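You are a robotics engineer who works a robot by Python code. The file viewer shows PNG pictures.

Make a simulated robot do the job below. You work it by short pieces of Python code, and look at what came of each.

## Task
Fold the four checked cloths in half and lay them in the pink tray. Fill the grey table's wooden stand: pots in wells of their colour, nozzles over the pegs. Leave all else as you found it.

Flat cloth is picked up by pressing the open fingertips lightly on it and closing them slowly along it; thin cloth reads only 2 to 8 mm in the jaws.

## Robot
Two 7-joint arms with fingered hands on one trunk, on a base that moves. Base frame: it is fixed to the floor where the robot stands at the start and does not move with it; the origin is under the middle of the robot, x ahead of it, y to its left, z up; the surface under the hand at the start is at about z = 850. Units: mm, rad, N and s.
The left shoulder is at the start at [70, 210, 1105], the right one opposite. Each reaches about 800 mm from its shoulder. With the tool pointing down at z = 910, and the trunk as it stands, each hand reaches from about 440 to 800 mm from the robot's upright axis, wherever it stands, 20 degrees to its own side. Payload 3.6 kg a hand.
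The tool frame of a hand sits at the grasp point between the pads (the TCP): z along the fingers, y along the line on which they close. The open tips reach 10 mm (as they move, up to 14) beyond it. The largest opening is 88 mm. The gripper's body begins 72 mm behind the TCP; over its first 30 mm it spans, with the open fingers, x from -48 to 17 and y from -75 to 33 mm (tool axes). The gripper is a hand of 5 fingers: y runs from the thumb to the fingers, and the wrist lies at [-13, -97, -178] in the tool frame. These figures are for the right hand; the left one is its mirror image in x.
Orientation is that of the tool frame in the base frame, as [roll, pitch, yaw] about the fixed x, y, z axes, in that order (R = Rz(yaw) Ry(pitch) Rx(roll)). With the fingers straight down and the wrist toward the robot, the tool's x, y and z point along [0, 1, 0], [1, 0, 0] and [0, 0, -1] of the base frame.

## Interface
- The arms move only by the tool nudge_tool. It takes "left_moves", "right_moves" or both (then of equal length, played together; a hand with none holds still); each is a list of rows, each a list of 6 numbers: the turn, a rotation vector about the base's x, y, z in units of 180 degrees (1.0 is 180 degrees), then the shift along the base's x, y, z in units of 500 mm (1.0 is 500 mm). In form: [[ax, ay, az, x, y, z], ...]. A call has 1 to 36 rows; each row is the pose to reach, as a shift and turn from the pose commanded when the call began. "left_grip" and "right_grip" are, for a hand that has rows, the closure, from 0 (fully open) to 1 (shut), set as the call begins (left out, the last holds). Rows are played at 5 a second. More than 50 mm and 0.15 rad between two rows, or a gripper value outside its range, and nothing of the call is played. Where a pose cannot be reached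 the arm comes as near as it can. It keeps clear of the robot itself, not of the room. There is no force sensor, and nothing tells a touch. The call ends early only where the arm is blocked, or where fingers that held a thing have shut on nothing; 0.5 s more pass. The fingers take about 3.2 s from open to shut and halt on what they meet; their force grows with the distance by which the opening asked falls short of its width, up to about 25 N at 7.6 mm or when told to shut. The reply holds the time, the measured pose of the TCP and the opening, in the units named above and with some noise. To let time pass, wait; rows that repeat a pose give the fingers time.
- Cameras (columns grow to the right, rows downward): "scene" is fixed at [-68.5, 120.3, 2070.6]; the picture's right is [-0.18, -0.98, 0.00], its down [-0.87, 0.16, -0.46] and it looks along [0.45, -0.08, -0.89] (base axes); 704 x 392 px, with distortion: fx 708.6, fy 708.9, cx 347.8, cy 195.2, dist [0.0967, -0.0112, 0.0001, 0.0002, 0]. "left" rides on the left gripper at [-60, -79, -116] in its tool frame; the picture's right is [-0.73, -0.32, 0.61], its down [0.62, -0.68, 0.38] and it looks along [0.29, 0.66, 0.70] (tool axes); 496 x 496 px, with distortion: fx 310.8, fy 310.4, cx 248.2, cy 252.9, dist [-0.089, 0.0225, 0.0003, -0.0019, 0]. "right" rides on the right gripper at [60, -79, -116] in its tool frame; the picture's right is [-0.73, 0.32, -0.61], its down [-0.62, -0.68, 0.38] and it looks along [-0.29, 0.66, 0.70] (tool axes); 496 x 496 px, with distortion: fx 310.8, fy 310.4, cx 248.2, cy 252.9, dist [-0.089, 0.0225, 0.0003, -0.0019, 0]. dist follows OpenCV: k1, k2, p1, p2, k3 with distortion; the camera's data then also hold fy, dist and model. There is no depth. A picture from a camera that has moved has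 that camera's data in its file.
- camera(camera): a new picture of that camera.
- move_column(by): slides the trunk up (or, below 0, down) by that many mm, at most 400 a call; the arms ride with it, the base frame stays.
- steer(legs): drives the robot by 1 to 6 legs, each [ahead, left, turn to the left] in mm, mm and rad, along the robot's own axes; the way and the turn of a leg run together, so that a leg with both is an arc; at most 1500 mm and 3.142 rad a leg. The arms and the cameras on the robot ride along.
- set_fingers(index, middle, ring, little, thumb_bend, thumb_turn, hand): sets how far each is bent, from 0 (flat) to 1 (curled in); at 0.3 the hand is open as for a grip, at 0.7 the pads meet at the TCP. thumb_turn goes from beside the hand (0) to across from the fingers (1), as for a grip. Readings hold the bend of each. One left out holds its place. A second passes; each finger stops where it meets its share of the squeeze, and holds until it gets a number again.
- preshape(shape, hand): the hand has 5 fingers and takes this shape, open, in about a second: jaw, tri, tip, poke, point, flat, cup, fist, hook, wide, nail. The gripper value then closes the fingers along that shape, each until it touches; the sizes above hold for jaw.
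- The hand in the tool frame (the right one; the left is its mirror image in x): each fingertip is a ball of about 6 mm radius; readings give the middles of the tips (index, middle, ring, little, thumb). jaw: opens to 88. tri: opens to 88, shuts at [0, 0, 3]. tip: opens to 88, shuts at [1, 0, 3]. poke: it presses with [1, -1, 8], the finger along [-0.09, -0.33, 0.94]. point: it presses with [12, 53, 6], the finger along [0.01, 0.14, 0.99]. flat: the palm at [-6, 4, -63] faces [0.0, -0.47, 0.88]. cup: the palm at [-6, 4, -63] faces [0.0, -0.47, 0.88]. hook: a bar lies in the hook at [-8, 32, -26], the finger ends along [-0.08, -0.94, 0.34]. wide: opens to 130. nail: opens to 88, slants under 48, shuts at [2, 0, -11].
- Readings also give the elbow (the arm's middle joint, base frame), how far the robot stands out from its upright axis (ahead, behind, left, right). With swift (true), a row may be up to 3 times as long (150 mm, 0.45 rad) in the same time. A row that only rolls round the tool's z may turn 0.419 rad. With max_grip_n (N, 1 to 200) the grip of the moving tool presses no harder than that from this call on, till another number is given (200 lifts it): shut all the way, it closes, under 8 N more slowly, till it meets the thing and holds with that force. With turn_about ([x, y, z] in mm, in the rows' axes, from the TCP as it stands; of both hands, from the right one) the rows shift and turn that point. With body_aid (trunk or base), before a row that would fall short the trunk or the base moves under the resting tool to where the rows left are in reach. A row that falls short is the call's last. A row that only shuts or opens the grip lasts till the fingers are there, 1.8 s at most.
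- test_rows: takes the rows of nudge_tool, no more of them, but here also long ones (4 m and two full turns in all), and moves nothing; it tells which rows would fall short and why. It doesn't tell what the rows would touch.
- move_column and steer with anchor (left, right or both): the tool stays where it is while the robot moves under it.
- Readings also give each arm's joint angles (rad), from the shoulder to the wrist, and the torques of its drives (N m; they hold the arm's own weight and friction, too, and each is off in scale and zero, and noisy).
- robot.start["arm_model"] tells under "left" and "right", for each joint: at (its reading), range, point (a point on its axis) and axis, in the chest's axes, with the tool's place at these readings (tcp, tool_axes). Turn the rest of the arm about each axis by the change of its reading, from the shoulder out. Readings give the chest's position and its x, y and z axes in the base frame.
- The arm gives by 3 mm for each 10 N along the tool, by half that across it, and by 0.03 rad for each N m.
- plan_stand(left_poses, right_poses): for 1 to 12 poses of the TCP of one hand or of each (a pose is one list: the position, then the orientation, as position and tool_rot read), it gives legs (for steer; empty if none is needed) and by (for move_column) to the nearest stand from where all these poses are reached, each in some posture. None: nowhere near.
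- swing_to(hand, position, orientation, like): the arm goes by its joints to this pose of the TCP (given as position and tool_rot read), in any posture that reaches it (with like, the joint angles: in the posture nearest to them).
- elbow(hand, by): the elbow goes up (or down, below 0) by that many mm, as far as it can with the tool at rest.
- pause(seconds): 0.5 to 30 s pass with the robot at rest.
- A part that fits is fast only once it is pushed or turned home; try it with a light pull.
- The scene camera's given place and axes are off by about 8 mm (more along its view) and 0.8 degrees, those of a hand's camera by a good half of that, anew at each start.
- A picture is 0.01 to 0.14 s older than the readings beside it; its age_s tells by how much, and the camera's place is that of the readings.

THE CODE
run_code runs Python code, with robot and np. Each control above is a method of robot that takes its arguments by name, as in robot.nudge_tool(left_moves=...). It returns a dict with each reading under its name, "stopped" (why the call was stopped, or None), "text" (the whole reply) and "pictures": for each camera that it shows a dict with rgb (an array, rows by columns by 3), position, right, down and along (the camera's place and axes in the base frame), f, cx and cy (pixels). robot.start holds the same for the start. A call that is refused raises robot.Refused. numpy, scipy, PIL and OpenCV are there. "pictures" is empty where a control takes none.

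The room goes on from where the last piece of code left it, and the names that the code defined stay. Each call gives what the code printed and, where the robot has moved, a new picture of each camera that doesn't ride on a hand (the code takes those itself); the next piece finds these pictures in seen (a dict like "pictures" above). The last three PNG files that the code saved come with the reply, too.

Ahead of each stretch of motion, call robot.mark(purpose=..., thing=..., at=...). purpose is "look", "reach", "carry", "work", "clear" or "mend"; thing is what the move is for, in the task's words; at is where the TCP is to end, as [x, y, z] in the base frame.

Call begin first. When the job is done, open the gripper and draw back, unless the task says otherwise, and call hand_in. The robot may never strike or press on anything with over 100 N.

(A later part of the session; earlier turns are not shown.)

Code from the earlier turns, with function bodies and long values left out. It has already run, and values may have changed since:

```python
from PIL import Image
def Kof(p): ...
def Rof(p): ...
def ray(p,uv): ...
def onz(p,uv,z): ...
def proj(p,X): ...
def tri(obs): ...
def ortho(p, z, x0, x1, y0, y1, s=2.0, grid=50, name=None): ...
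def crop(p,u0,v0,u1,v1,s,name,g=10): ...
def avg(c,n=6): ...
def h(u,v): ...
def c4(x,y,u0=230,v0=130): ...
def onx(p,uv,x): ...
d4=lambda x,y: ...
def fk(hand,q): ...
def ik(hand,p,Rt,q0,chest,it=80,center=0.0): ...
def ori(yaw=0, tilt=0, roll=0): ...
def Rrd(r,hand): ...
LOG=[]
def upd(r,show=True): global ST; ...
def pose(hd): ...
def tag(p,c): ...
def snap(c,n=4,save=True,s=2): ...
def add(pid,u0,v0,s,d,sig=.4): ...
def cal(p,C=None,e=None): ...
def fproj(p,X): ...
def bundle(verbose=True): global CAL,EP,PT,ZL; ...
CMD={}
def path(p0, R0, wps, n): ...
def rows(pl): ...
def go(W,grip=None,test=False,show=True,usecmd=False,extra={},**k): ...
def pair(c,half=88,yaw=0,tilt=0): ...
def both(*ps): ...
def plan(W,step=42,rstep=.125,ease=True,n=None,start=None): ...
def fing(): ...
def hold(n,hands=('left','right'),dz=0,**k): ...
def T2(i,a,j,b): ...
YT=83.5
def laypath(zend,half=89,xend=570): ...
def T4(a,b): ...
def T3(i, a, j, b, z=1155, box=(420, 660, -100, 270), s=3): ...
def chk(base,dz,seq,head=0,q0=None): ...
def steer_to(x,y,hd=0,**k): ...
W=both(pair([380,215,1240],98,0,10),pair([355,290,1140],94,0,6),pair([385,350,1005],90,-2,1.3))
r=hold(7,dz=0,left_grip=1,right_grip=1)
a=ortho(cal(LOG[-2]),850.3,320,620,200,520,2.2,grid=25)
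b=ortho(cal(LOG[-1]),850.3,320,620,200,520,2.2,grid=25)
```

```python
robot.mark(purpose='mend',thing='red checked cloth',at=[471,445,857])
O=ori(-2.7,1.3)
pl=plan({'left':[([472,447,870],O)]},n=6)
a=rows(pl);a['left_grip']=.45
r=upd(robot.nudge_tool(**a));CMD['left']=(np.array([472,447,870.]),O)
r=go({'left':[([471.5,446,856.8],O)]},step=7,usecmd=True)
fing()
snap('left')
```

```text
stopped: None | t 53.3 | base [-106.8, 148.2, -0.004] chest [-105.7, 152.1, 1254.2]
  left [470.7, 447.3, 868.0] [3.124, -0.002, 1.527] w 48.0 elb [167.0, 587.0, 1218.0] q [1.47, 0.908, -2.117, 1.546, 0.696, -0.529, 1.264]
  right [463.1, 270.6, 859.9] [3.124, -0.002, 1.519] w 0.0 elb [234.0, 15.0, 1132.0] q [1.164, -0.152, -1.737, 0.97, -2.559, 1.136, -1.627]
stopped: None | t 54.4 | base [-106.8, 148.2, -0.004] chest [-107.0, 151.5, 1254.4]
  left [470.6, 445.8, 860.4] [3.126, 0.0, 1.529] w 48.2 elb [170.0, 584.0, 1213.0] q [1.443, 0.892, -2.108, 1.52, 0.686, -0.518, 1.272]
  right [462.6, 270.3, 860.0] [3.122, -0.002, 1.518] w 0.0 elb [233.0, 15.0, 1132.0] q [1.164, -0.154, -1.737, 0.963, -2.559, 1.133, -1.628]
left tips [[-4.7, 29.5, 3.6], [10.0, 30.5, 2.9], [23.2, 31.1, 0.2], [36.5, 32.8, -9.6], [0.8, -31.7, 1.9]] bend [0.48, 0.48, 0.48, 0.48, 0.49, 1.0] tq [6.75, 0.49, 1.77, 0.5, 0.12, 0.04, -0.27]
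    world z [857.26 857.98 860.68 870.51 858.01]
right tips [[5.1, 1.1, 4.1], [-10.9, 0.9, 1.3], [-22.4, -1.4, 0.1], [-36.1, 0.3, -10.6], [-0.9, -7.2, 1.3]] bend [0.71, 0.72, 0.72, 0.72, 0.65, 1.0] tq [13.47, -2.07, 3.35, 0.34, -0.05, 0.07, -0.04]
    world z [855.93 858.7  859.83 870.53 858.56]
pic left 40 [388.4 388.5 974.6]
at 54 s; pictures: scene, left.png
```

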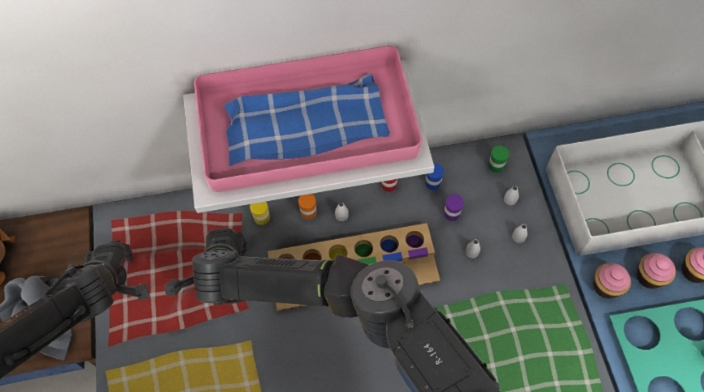

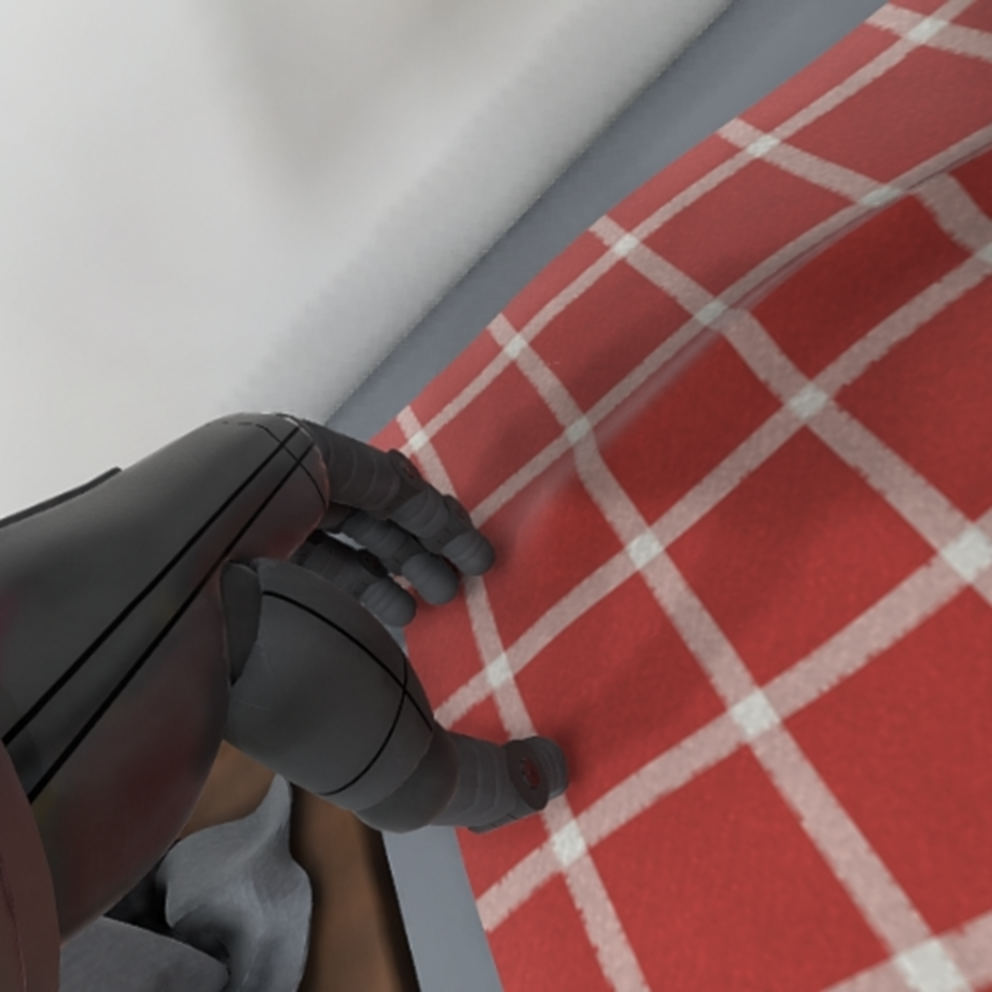

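```python
r=hold(5,hands=('left',),dz=.2,left_grip=.74)
fing()
snap('left')
ortho(cal(LOG[-1]),850.3,320,620,200,520,2.2,grid=25,name='o.png')
```

```text
stopped: stopped in row 5 (left hand): the held thing left the tool; the commanded pose is now the measured one | t 57.0 | base [-106.8, 148.2, -0.004] chest [-105.9, 151.8, 1254.1]
  left [473.1, 445.5, 861.0] [3.119, 0.0, 1.527] w 27.4 elb [169.0, 584.0, 1212.0] q [1.44, 0.894, -2.1, 1.52, 0.674, -0.517, 1.278]
  right [463.2, 270.5, 859.9] [3.124, -0.002, 1.518] w 0.0 elb [233.0, 15.0, 1132.0] q [1.166, -0.154, -1.737, 0.965, -2.557, 1.134, -1.628]
left tips [[-5.1, 23.7, 3.5], [8.4, 18.7, 4.1], [23.2, 17.6, -0.1], [35.8, 19.1, -11.2], [0.1, -18.7, 2.1]] bend [0.54, 0.58, 0.6, 0.6, 0.58, 1.0] tq [8.52, 1.06, 2.3, 0.67, 0.23, -0.18, -0.24]
    world z [858.04 857.32 861.5  872.63 858.48]
right tips [[5.1, 1.1, 4.1], [-10.9, 0.9, 1.3], [-22.4, -1.4, 0.1], [-36.1, 0.3, -10.6], [-0.9, -7.2, 1.3]] bend [0.71, 0.72, 0.72, 0.72, 0.65, 1.0] tq [15.37, -1.04, 3.59, 0.57, -0.35, 0.11, 0.07]
    world z [855.83 858.59 859.73 870.43 858.47]
pic left 41 [390.  388.4 974.7]
at 57 s; pictures: scene, left.png, o.png
```

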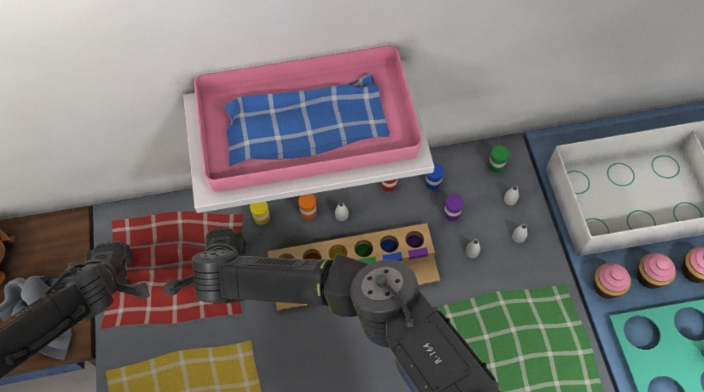

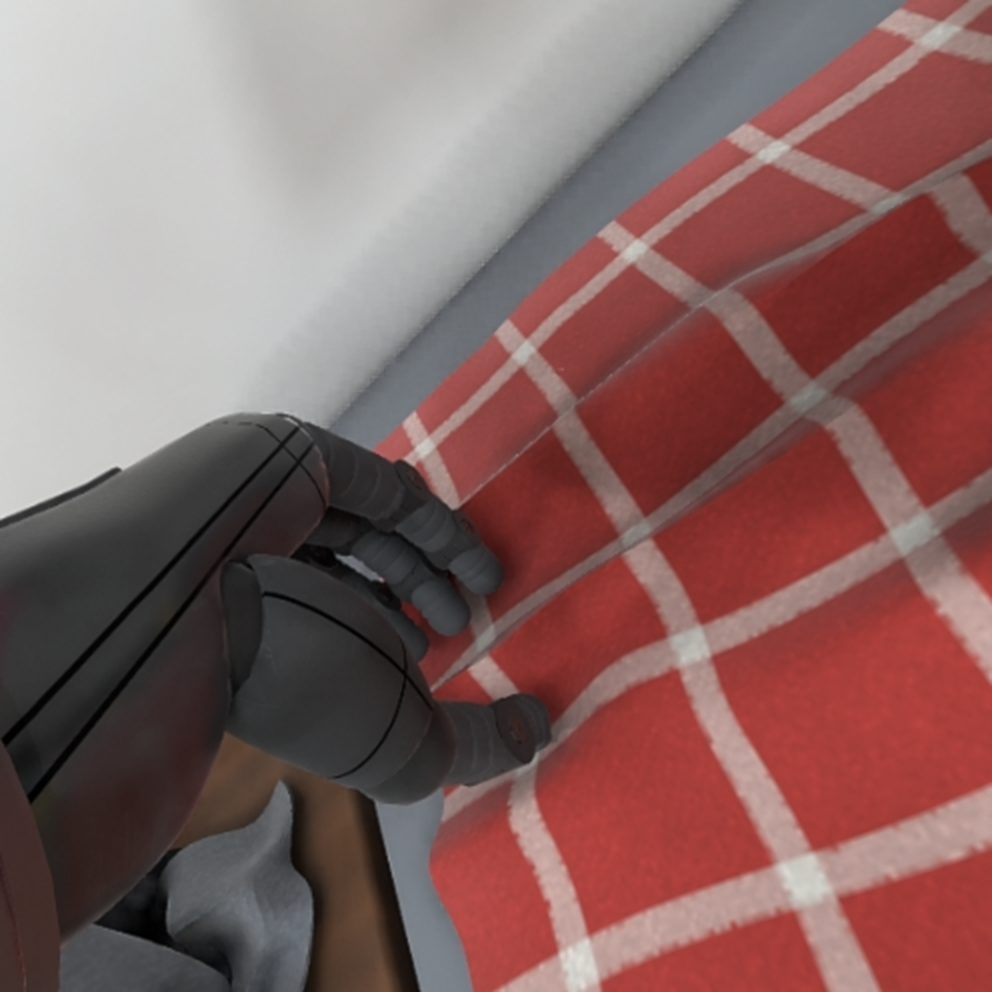

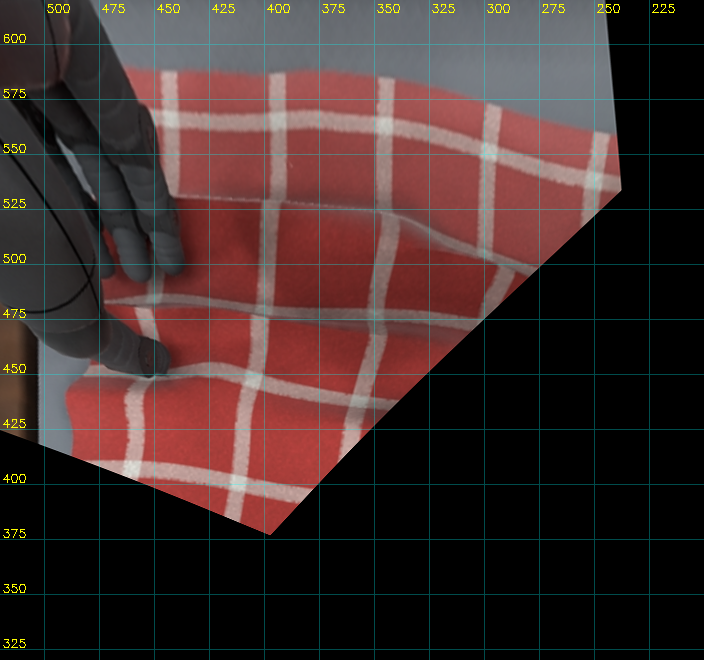

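```python
p,R_=pose('left')
CMD['left']=(p,R_)
r=go({'left':[([471.5,445.5,857.8],ori(-2.5,.6))]},n=2,usecmd=True,show=False)
r=hold(7,hands=('left',),dz=-.3,left_grip=1)
fing()
snap('left');snap('right')
a=ortho(cal(LOG[-2]),850.3,320,620,200,520,2.2,grid=25);b=ortho(cal(LOG[-1]),850.3,320,620,200,520,2.2,grid=25)
Image.fromarray(np.hstack([a,b])).save('o.png')
```

```text
stopped: None | t 60.9 | base [-106.8, 148.2, -0.004] chest [-107.0, 151.8, 1254.2]
  left [471.3, 446.3, 860.8] [3.122, 0.002, 1.529] w 0.5 elb [169.0, 584.0, 1212.0] q [1.442, 0.895, -2.103, 1.52, 0.684, -0.517, 1.271]
  right [462.8, 270.4, 860.2] [3.124, -0.002, 1.518] w 0.0 elb [233.0, 15.0, 1132.0] q [1.164, -0.154, -1.737, 0.963, -2.557, 1.133, -1.628]
left tips [[-6.9, 3.9, 4.0], [8.9, 5.8, 1.6], [23.2, -0.4, -0.2], [36.5, 0.5, -9.5], [-0.2, -1.6, 0.3]] bend [0.67, 0.71, 0.72, 0.72, 0.68, 1.0] tq [5.59, 0.32, 1.85, 1.17, 0.36, 0.14, -0.08]
    world z [856.89 859.3  860.95 870.23 860.47]
right tips [[5.1, 0.9, 3.6], [-10.9, 0.9, 1.3], [-22.4, -1.4, 0.1], [-36.1, 0.3, -10.6], [-0.9, -7.2, 1.3]] bend [0.71, 0.72, 0.72, 0.72, 0.66, 1.0] tq [14.54, -1.73, 3.92, 0.42, -0.2, 0.1, 0.0]
    world z [856.63 858.89 860.03 870.73 858.77]
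pic left 42 [388.6 389.4 974.6]
pic right 43 [385.1 333.6 974.9]
at 61 s; pictures: scene, left.png, right.png, o.png
```

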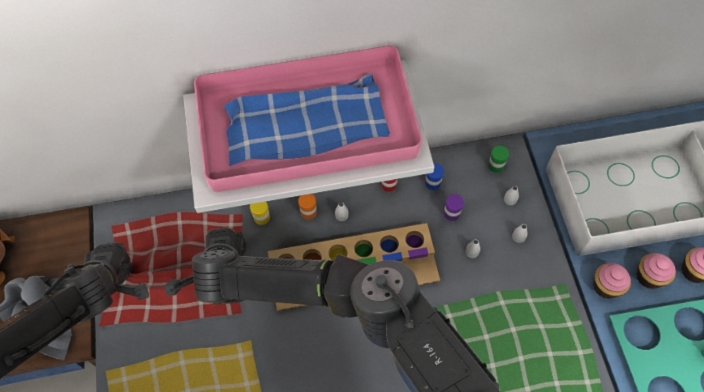

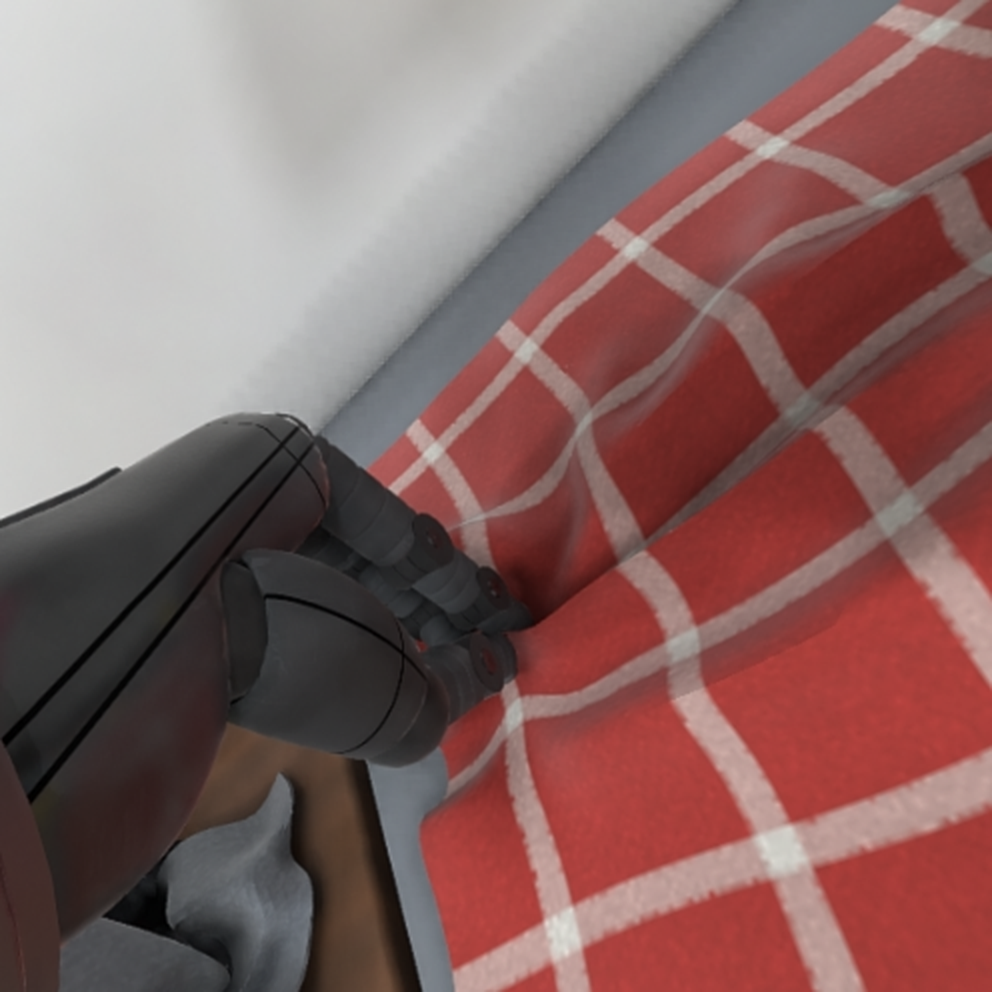

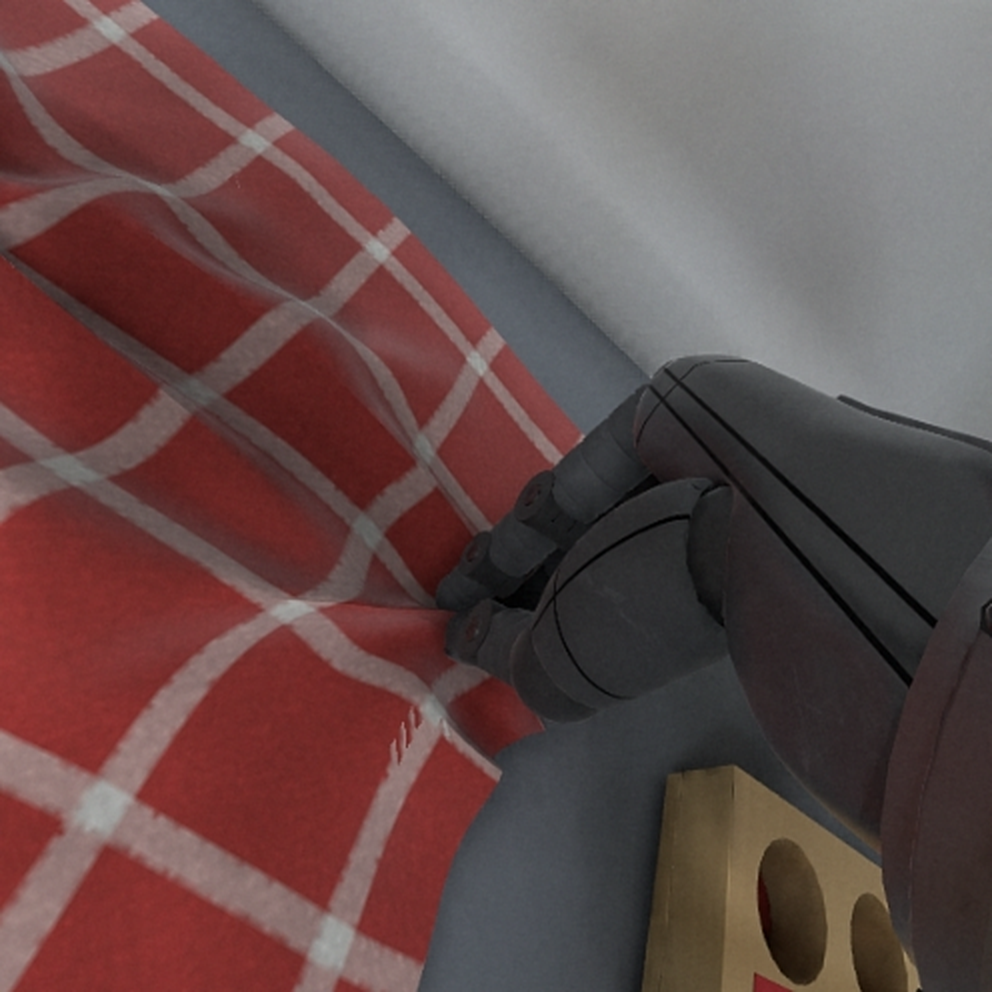

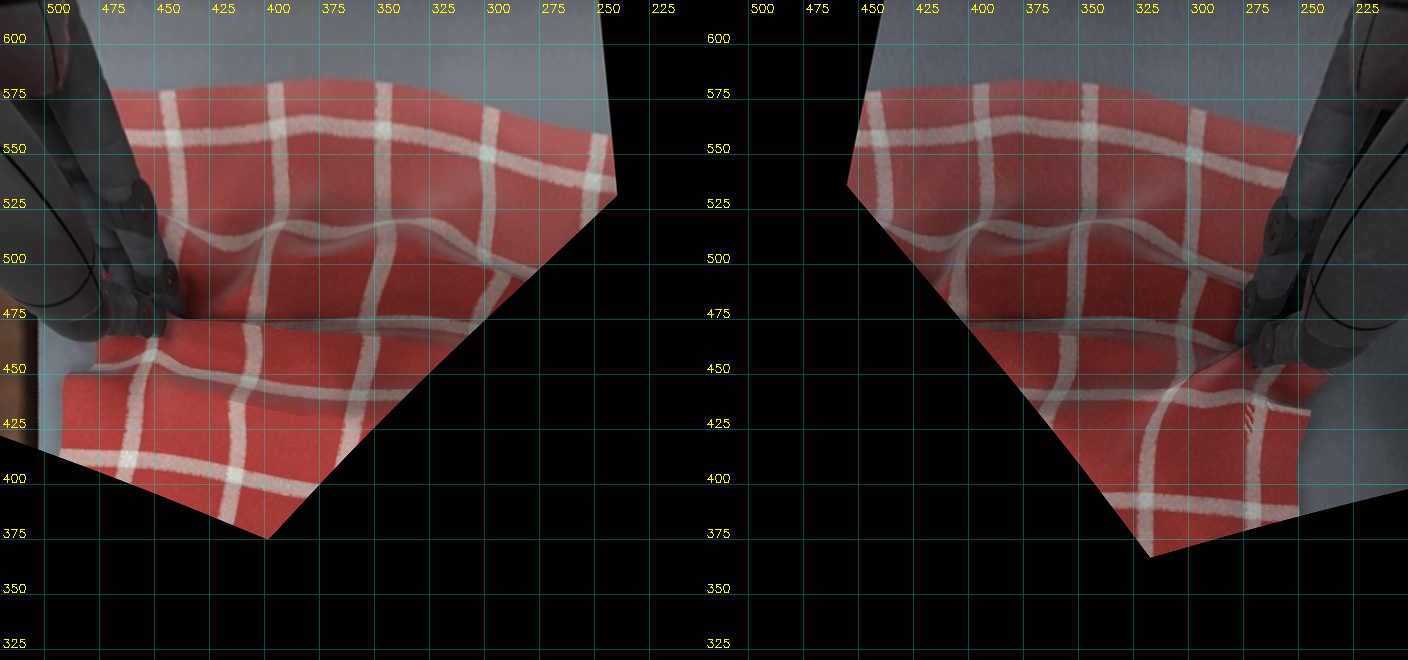

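```python
robot.mark(purpose='work',thing='red checked cloth',at=[390,440,990])
CMD['right']=pose('right')
r=go(both(pair([464,358,880],88.5,-2.7,1),pair([450,358,912],89,-2,1)),step=13,usecmd=True)
fing()
for c in('left','right'): snap(c)
```

```text
stopped: None | t 62.8 | base [-106.8, 148.2, -0.004] chest [-104.9, 152.3, 1254.1]
  left [452.1, 447.6, 909.4] [3.13, 0.002, 1.536] w 0.0 elb [145.0, 607.0, 1238.0] q [1.56, 1.014, -2.1, 1.717, 0.75, -0.635, 1.206]
  right [447.4, 269.6, 911.8] [3.124, -0.002, 1.536] w 0.0 elb [249.0, -10.0, 1157.0] q [1.258, -0.07, -1.705, 1.215, -2.512, 1.279, -1.599]
left tips [[-6.7, 4.9, 3.5], [8.9, 5.8, 1.6], [23.2, -0.4, -0.2], [36.5, 0.5, -9.5], [-0.2, -1.6, 0.3]] bend [0.67, 0.71, 0.72, 0.72, 0.69, 1.0] tq [11.27, 1.97, 5.35, -0.05, -0.47, -0.18, -0.17]
    world z [905.97 907.85 909.55 918.83 909.08]
right tips [[5.1, 0.9, 3.6], [-10.9, 0.9, 1.3], [-22.4, -1.4, 0.1], [-36.1, 0.3, -10.6], [-0.9, -7.2, 1.3]] bend [0.71, 0.72, 0.72, 0.72, 0.66, 1.0] tq [16.01, -0.37, 4.76, 0.5, -0.41, 0.36, 0.03]
    world z [908.23 910.49 911.63 922.33 910.37]
pic left 44 [ 370.3  389.8 1024.1]
pic right 45 [ 368.5  331.4 1026.7]
at 63 s; pictures: scene, left.png, right.png
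```

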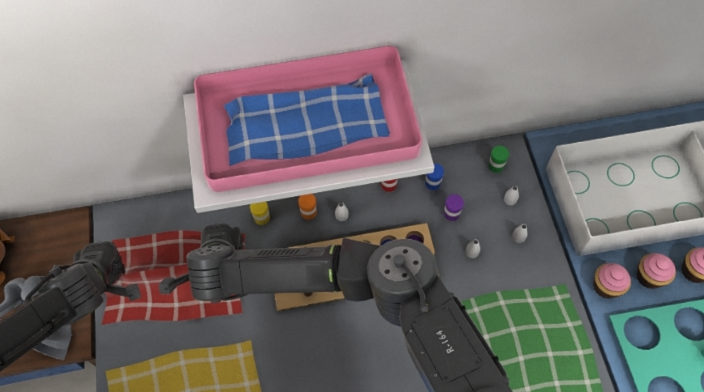

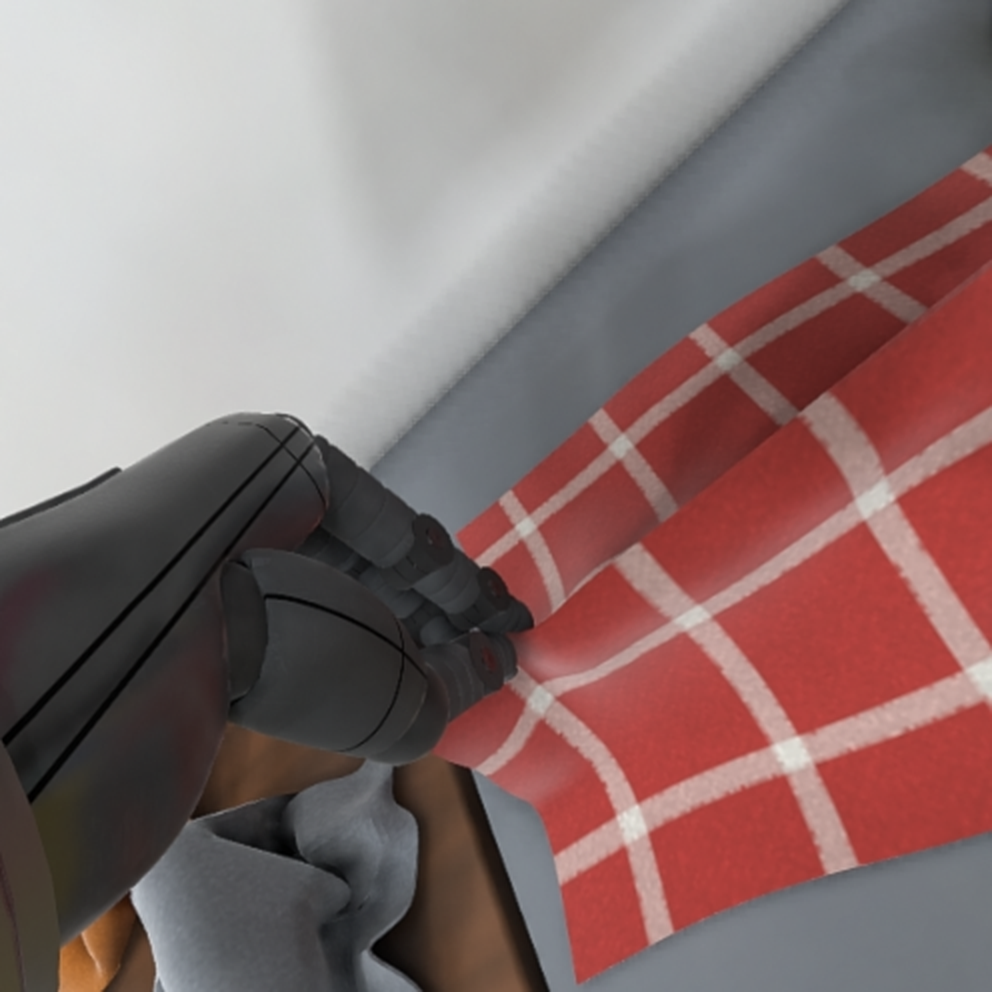

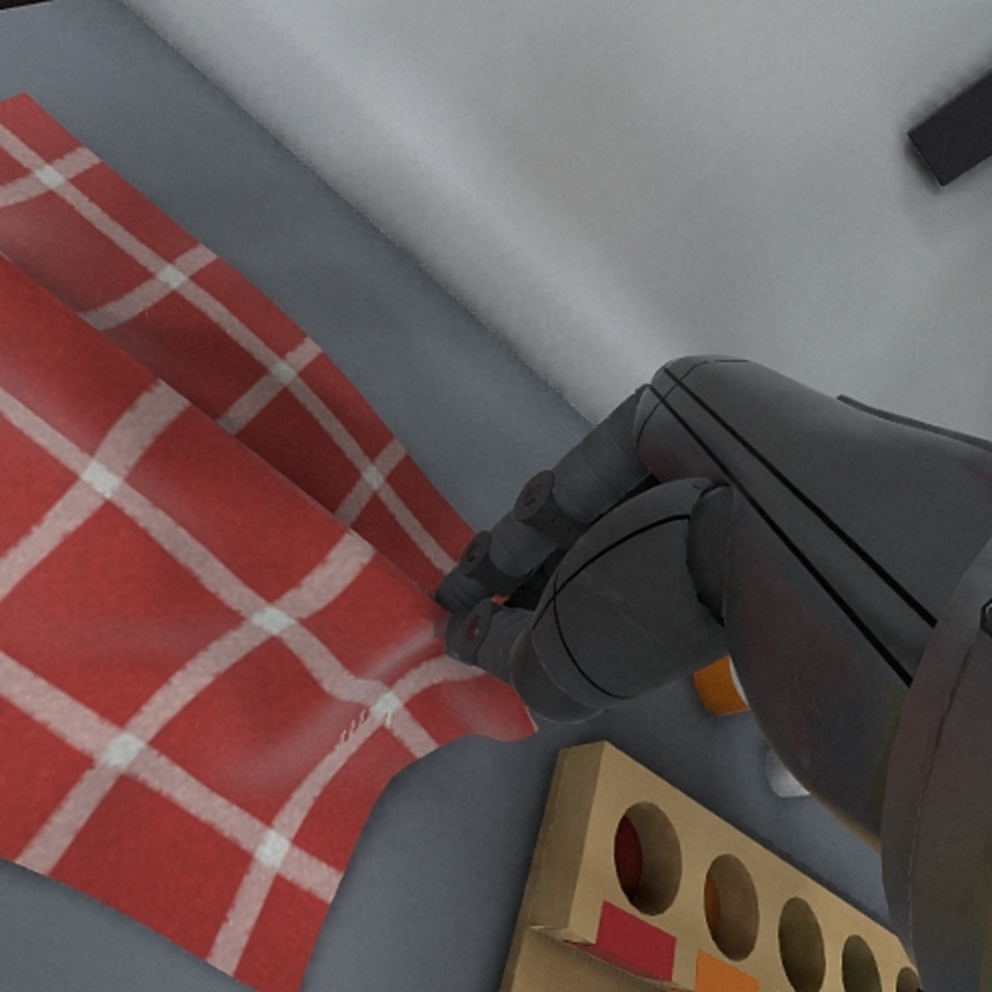

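```python
robot.mark(purpose='carry',thing='red checked cloth',at=[572,172,1172])
W=both(pair([402,358,985],89,-1,1),pair([366,325,1065],89,0,3),pair([355,205,1165],89,0,8),pair([362,YT+2,1228],89,0,10))
go(W,test=True,step=30)
r=go(W,step=30)
for c in('left','right','scene'): snap(c)
```

```text
18 rows: every row is in reach
left fingertips at the last pose, as now bent (base frame): [[367.0, 168.0, 1225.0], [368.0, 184.0, 1227.0], [360.0, 198.0, 1228.0], [360.0, 211.0, 1238.0], [360.0, 175.0, 1228.0]]
right fingertips at the last pose, as now bent (base frame): [[363.0, 1.0, 1225.0], [363.0, -15.0, 1227.0], [360.0, -27.0, 1226.0], [360.0, -40.0, 1237.0], [355.0, -5.0, 1225.0]]
stopped: None | t 67.5 | base [-106.8, 148.2, -0.004] chest [-105.9, 149.6, 1254.0]
  left [361.4, 172.6, 1228.8] [2.965, -0.003, 1.568] w 0.0 elb [156.0, 455.0, 1474.0] q [2.459, 0.398, -2.009, 2.1, 1.407, -1.185, 1.716]
  right [362.1, -5.0, 1227.5] [2.967, 0.002, 1.574] w 0.0 elb [100.0, -275.0, 1425.0] q [2.529, 0.853, -2.138, 2.271, -1.813, 1.159, -1.703]
pic left 46 [ 264.1   111.95 1328.38]
pic right 47 [ 264.    54.3 1327.9]
pic scene 48 [ -68.5  120.3 2070.6]
at 69 s; pictures: scene, left.png, right.png, scene.png
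```

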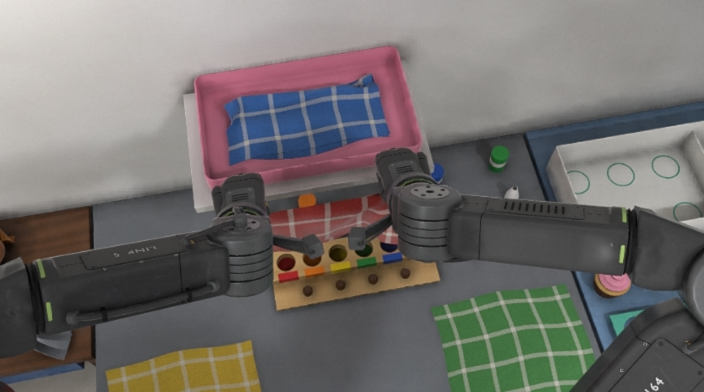

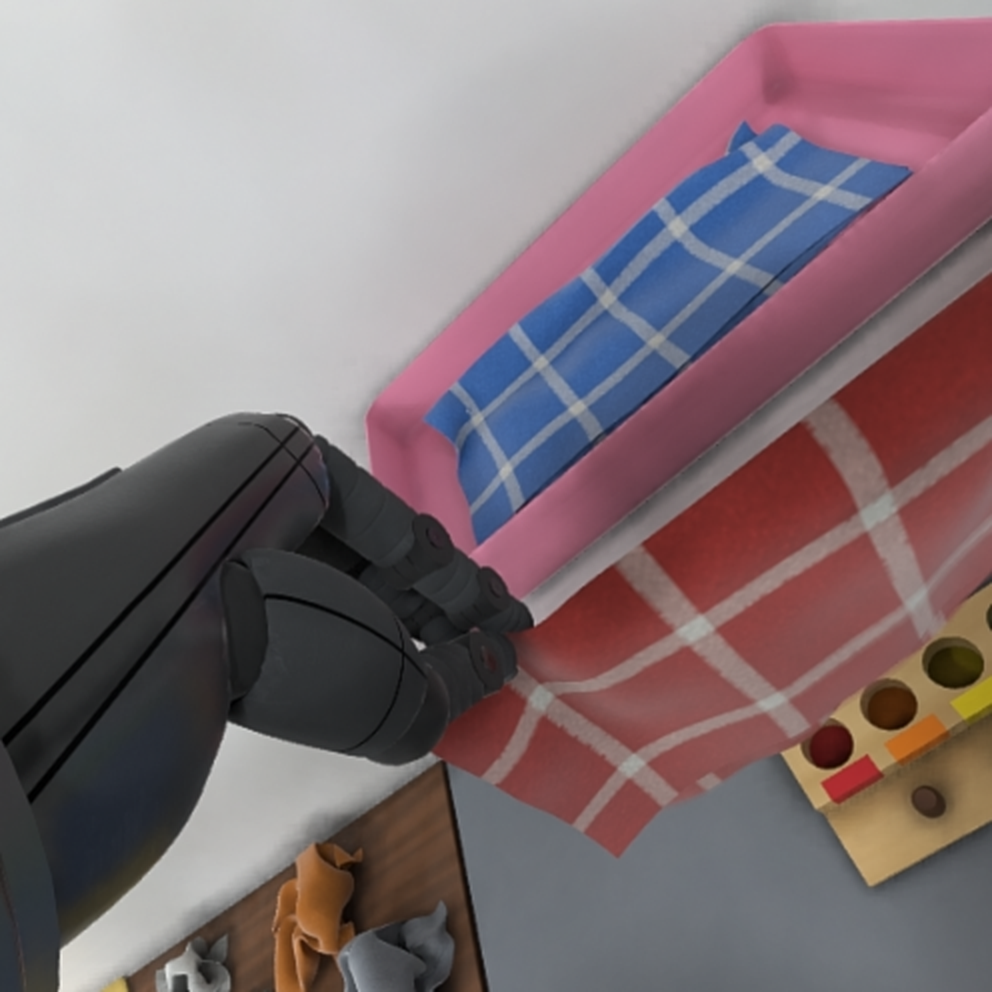

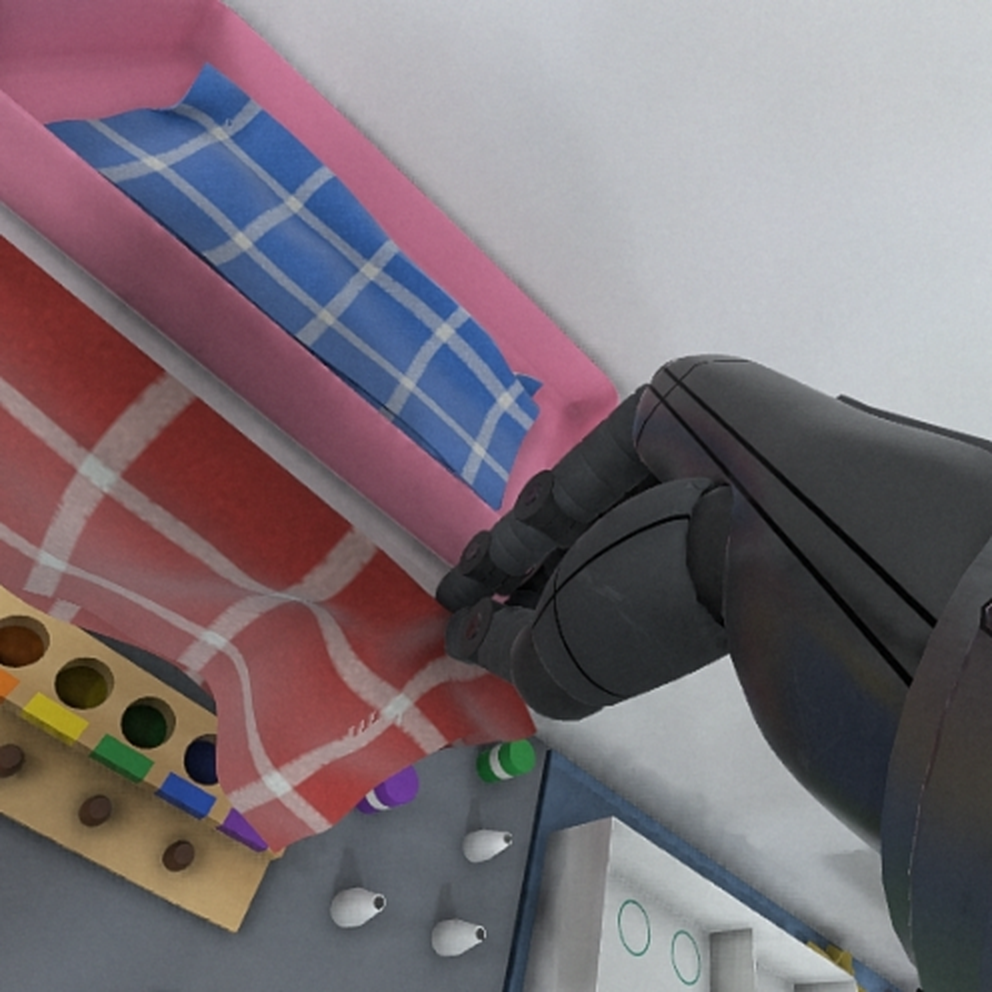

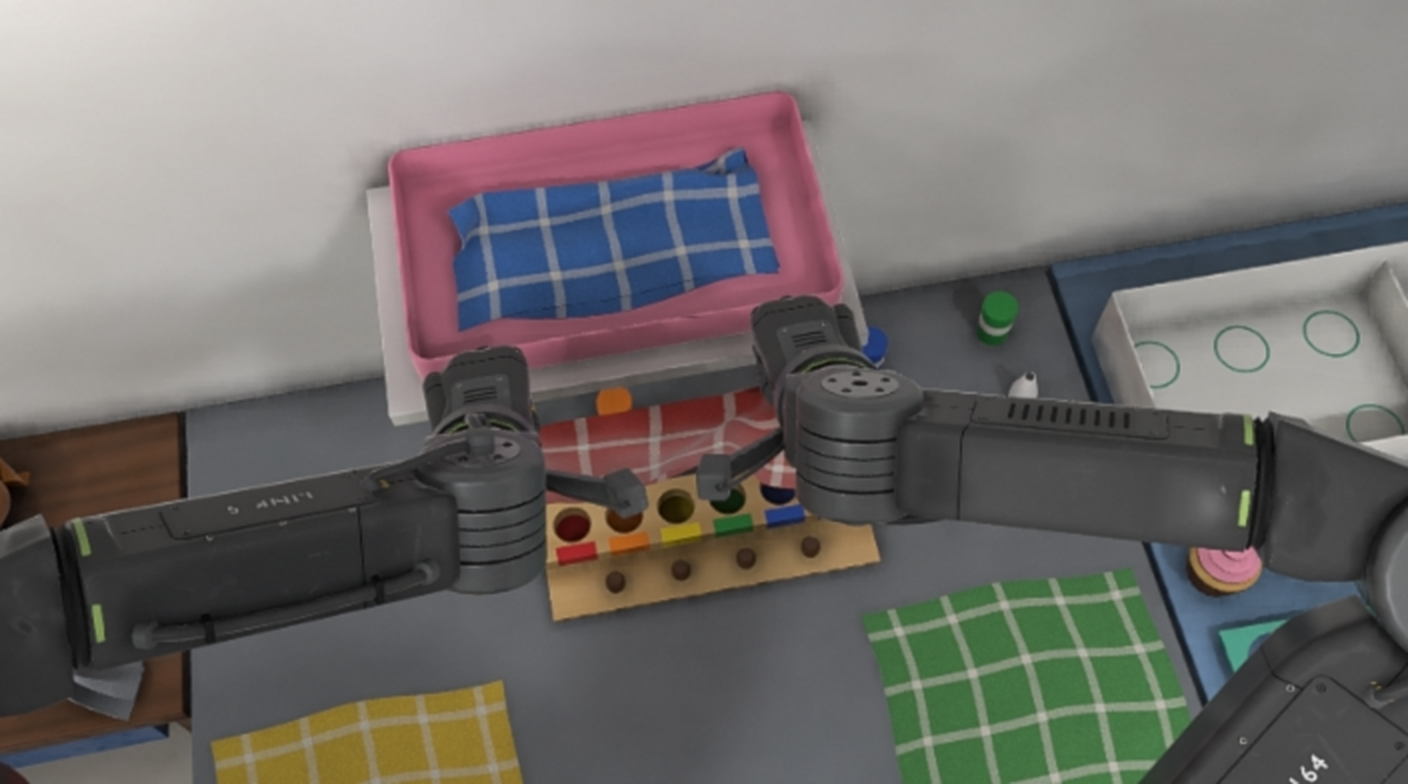

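```python
W=both(pair([385,YT,1268],89,0,13),pair([425,YT,1280],89,0,14),pair([485,YT,1262],89,0,14),pair([545,YT,1212],89.5,0,11))
go(W,test=True,step=26)
r=go(W,step=26)
for c in('left','right'): snap(c)
snap('scene',save=False)
ortho(cal(LOG[-1]),1158,420,660,-100,270,3,name='o.png',grid=25)
```

```text
11 rows: every row is in reach
left fingertips at the last pose, as now bent (base frame): [[550.0, 168.0, 1208.0], [551.0, 184.0, 1211.0], [544.0, 198.0, 1211.0], [543.0, 211.0, 1221.0], [543.0, 175.0, 1211.0]]
right fingertips at the last pose, as now bent (base frame): [[546.0, 0.0, 1209.0], [546.0, -16.0, 1211.0], [543.0, -28.0, 1210.0], [543.0, -41.0, 1222.0], [538.0, -6.0, 1210.0]]
stopped: None | t 71.3 | base [-106.8, 148.2, -0.004] chest [-104.5, 149.2, 1254.1]
  left [545.6, 172.5, 1212.5] [2.946, -0.002, 1.573] w 0.0 elb [223.0, 405.9, 1410.0] q [2.155, 0.232, -2.082, 1.393, 1.384, -0.979, 1.286]
  right [545.3, -6.7, 1212.7] [2.948, 0.0, 1.569] w 0.0 elb [189.0, -206.0, 1401.0] q [2.201, 0.574, -2.135, 1.557, -1.791, 0.901, -2.028]
pic left 49 [ 446.6  111.4 1310.1]
pic right 50 [ 445.7   52.9 1311.4]
pic scene 51 [ -68.5  120.3 2070.6]
at 71 s; pictures: scene, left.png, right.png, o.png
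```

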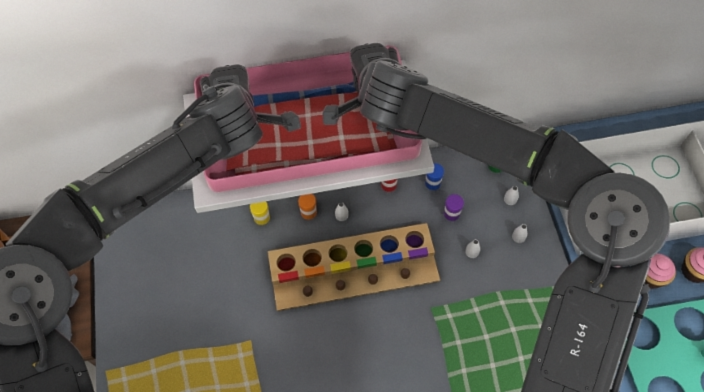

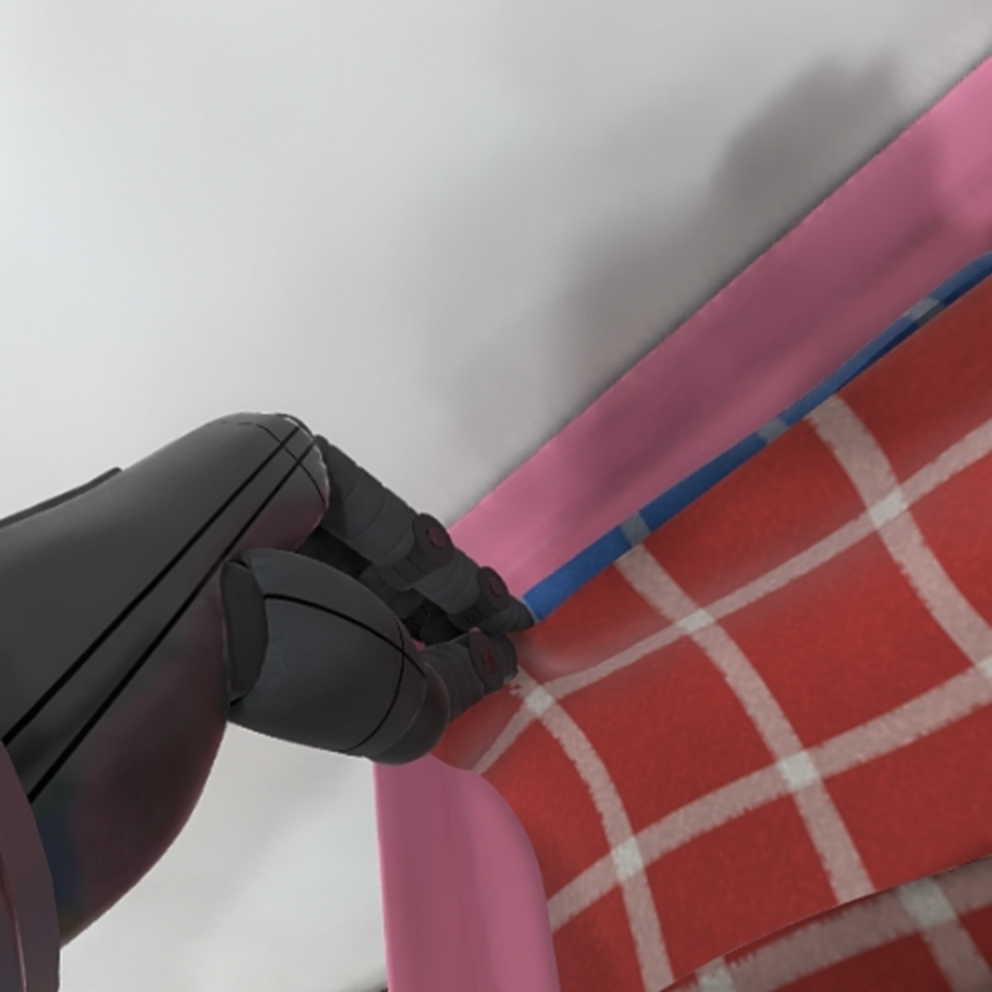

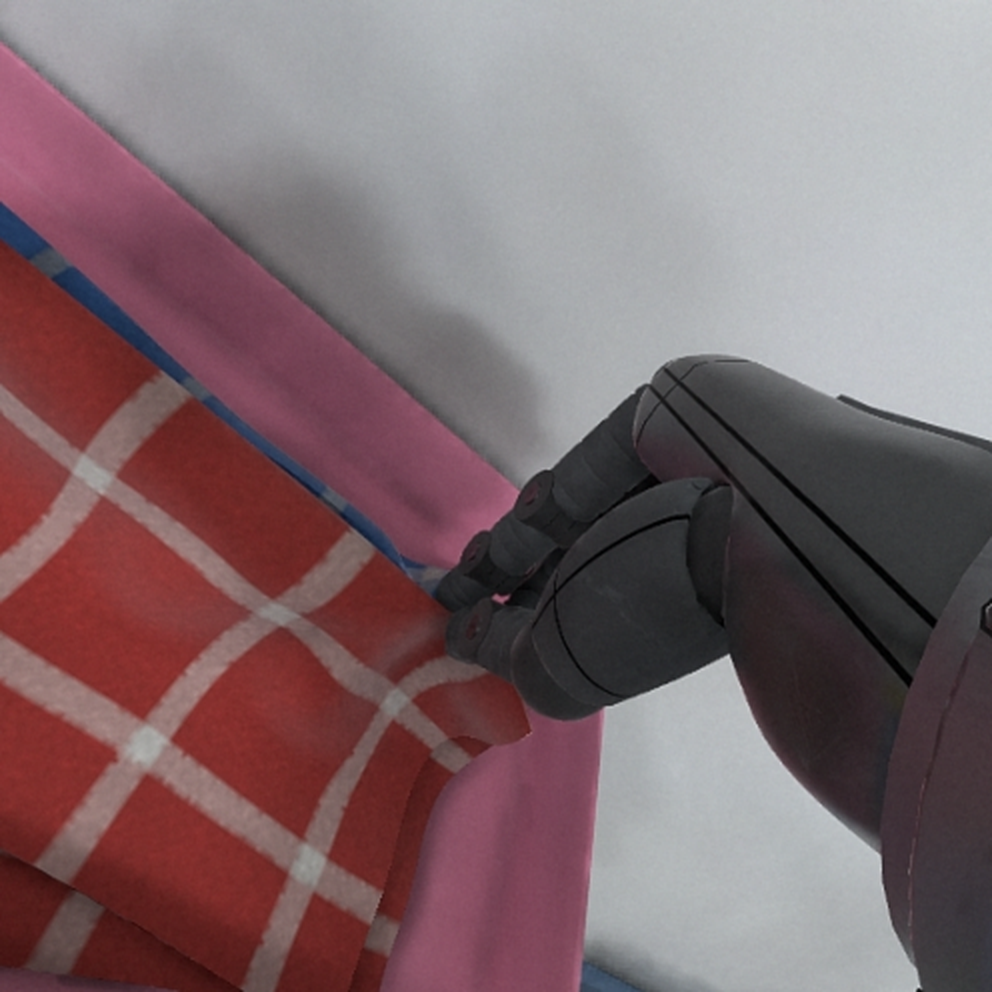

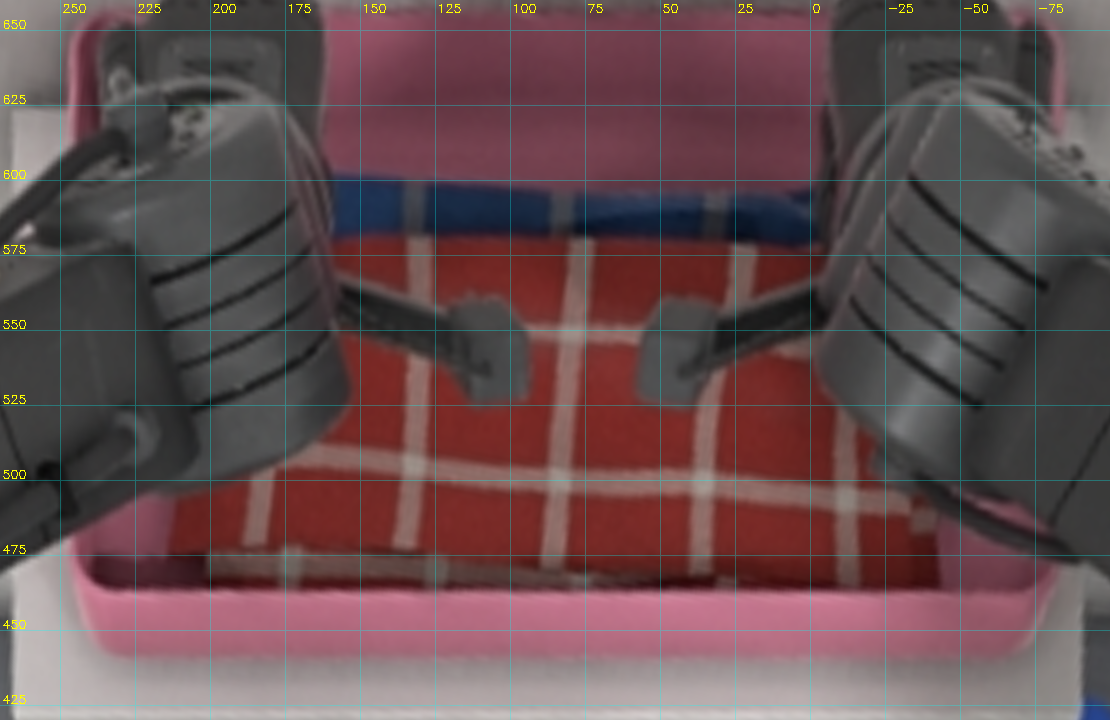

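```python
r=go(both(pair([570,YT,1192],90,0,10),pair([586,YT,1174],90.5,0,10)),step=13)
fing()
for c in('left','right'): snap(c)
snap('scene',save=False)
ortho(cal(LOG[-1]),1158,420,660,-100,270,3,name='o.png',grid=25)
```

```text
stopped: None | t 73.0 | base [-106.8, 148.2, -0.004] chest [-105.5, 149.5, 1254.7]
  left [585.2, 174.1, 1175.9] [2.965, 0.003, 1.574] w 0.0 elb [246.0, 390.0, 1368.0] q [1.991, 0.183, -2.032, 1.18, 1.349, -0.946, 1.169]
  right [585.0, -5.9, 1174.8] [2.971, 0.003, 1.568] w 0.0 elb [217.0, -182.0, 1375.0] q [2.065, 0.487, -2.131, 1.353, -1.766, 0.829, -2.115]
left tips [[-7.0, 4.3, 3.6], [9.5, 4.6, 1.4], [23.2, -0.4, -0.2], [36.5, 0.5, -9.5], [-0.2, -1.6, 0.3]] bend [0.67, 0.71, 0.72, 0.72, 0.69, 1.0] tq [13.29, 3.0, 2.45, -3.06, -0.53, -0.67, -0.21]
    world z [1173.13 1175.3  1175.96 1185.23 1175.32]
right tips [[5.1, 0.9, 3.6], [-11.7, 1.5, 2.7], [-22.4, -1.4, 0.1], [-36.1, 0.3, -10.6], [-0.9, -7.2, 1.3]] bend [0.71, 0.72, 0.72, 0.72, 0.66, 1.0] tq [15.02, 0.35, 3.01, -3.39, -0.54, 0.36, -0.1]
    world z [1171.39 1172.43 1174.53 1185.41 1172.3 ]
pic left 52 [ 488.5  113.5 1275.7]
pic right 53 [ 487.6   53.7 1275.4]
pic scene 54 [ -68.5  120.3 2070.6]
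at 73 s; pictures: scene, left.png, right.png, o.png
```

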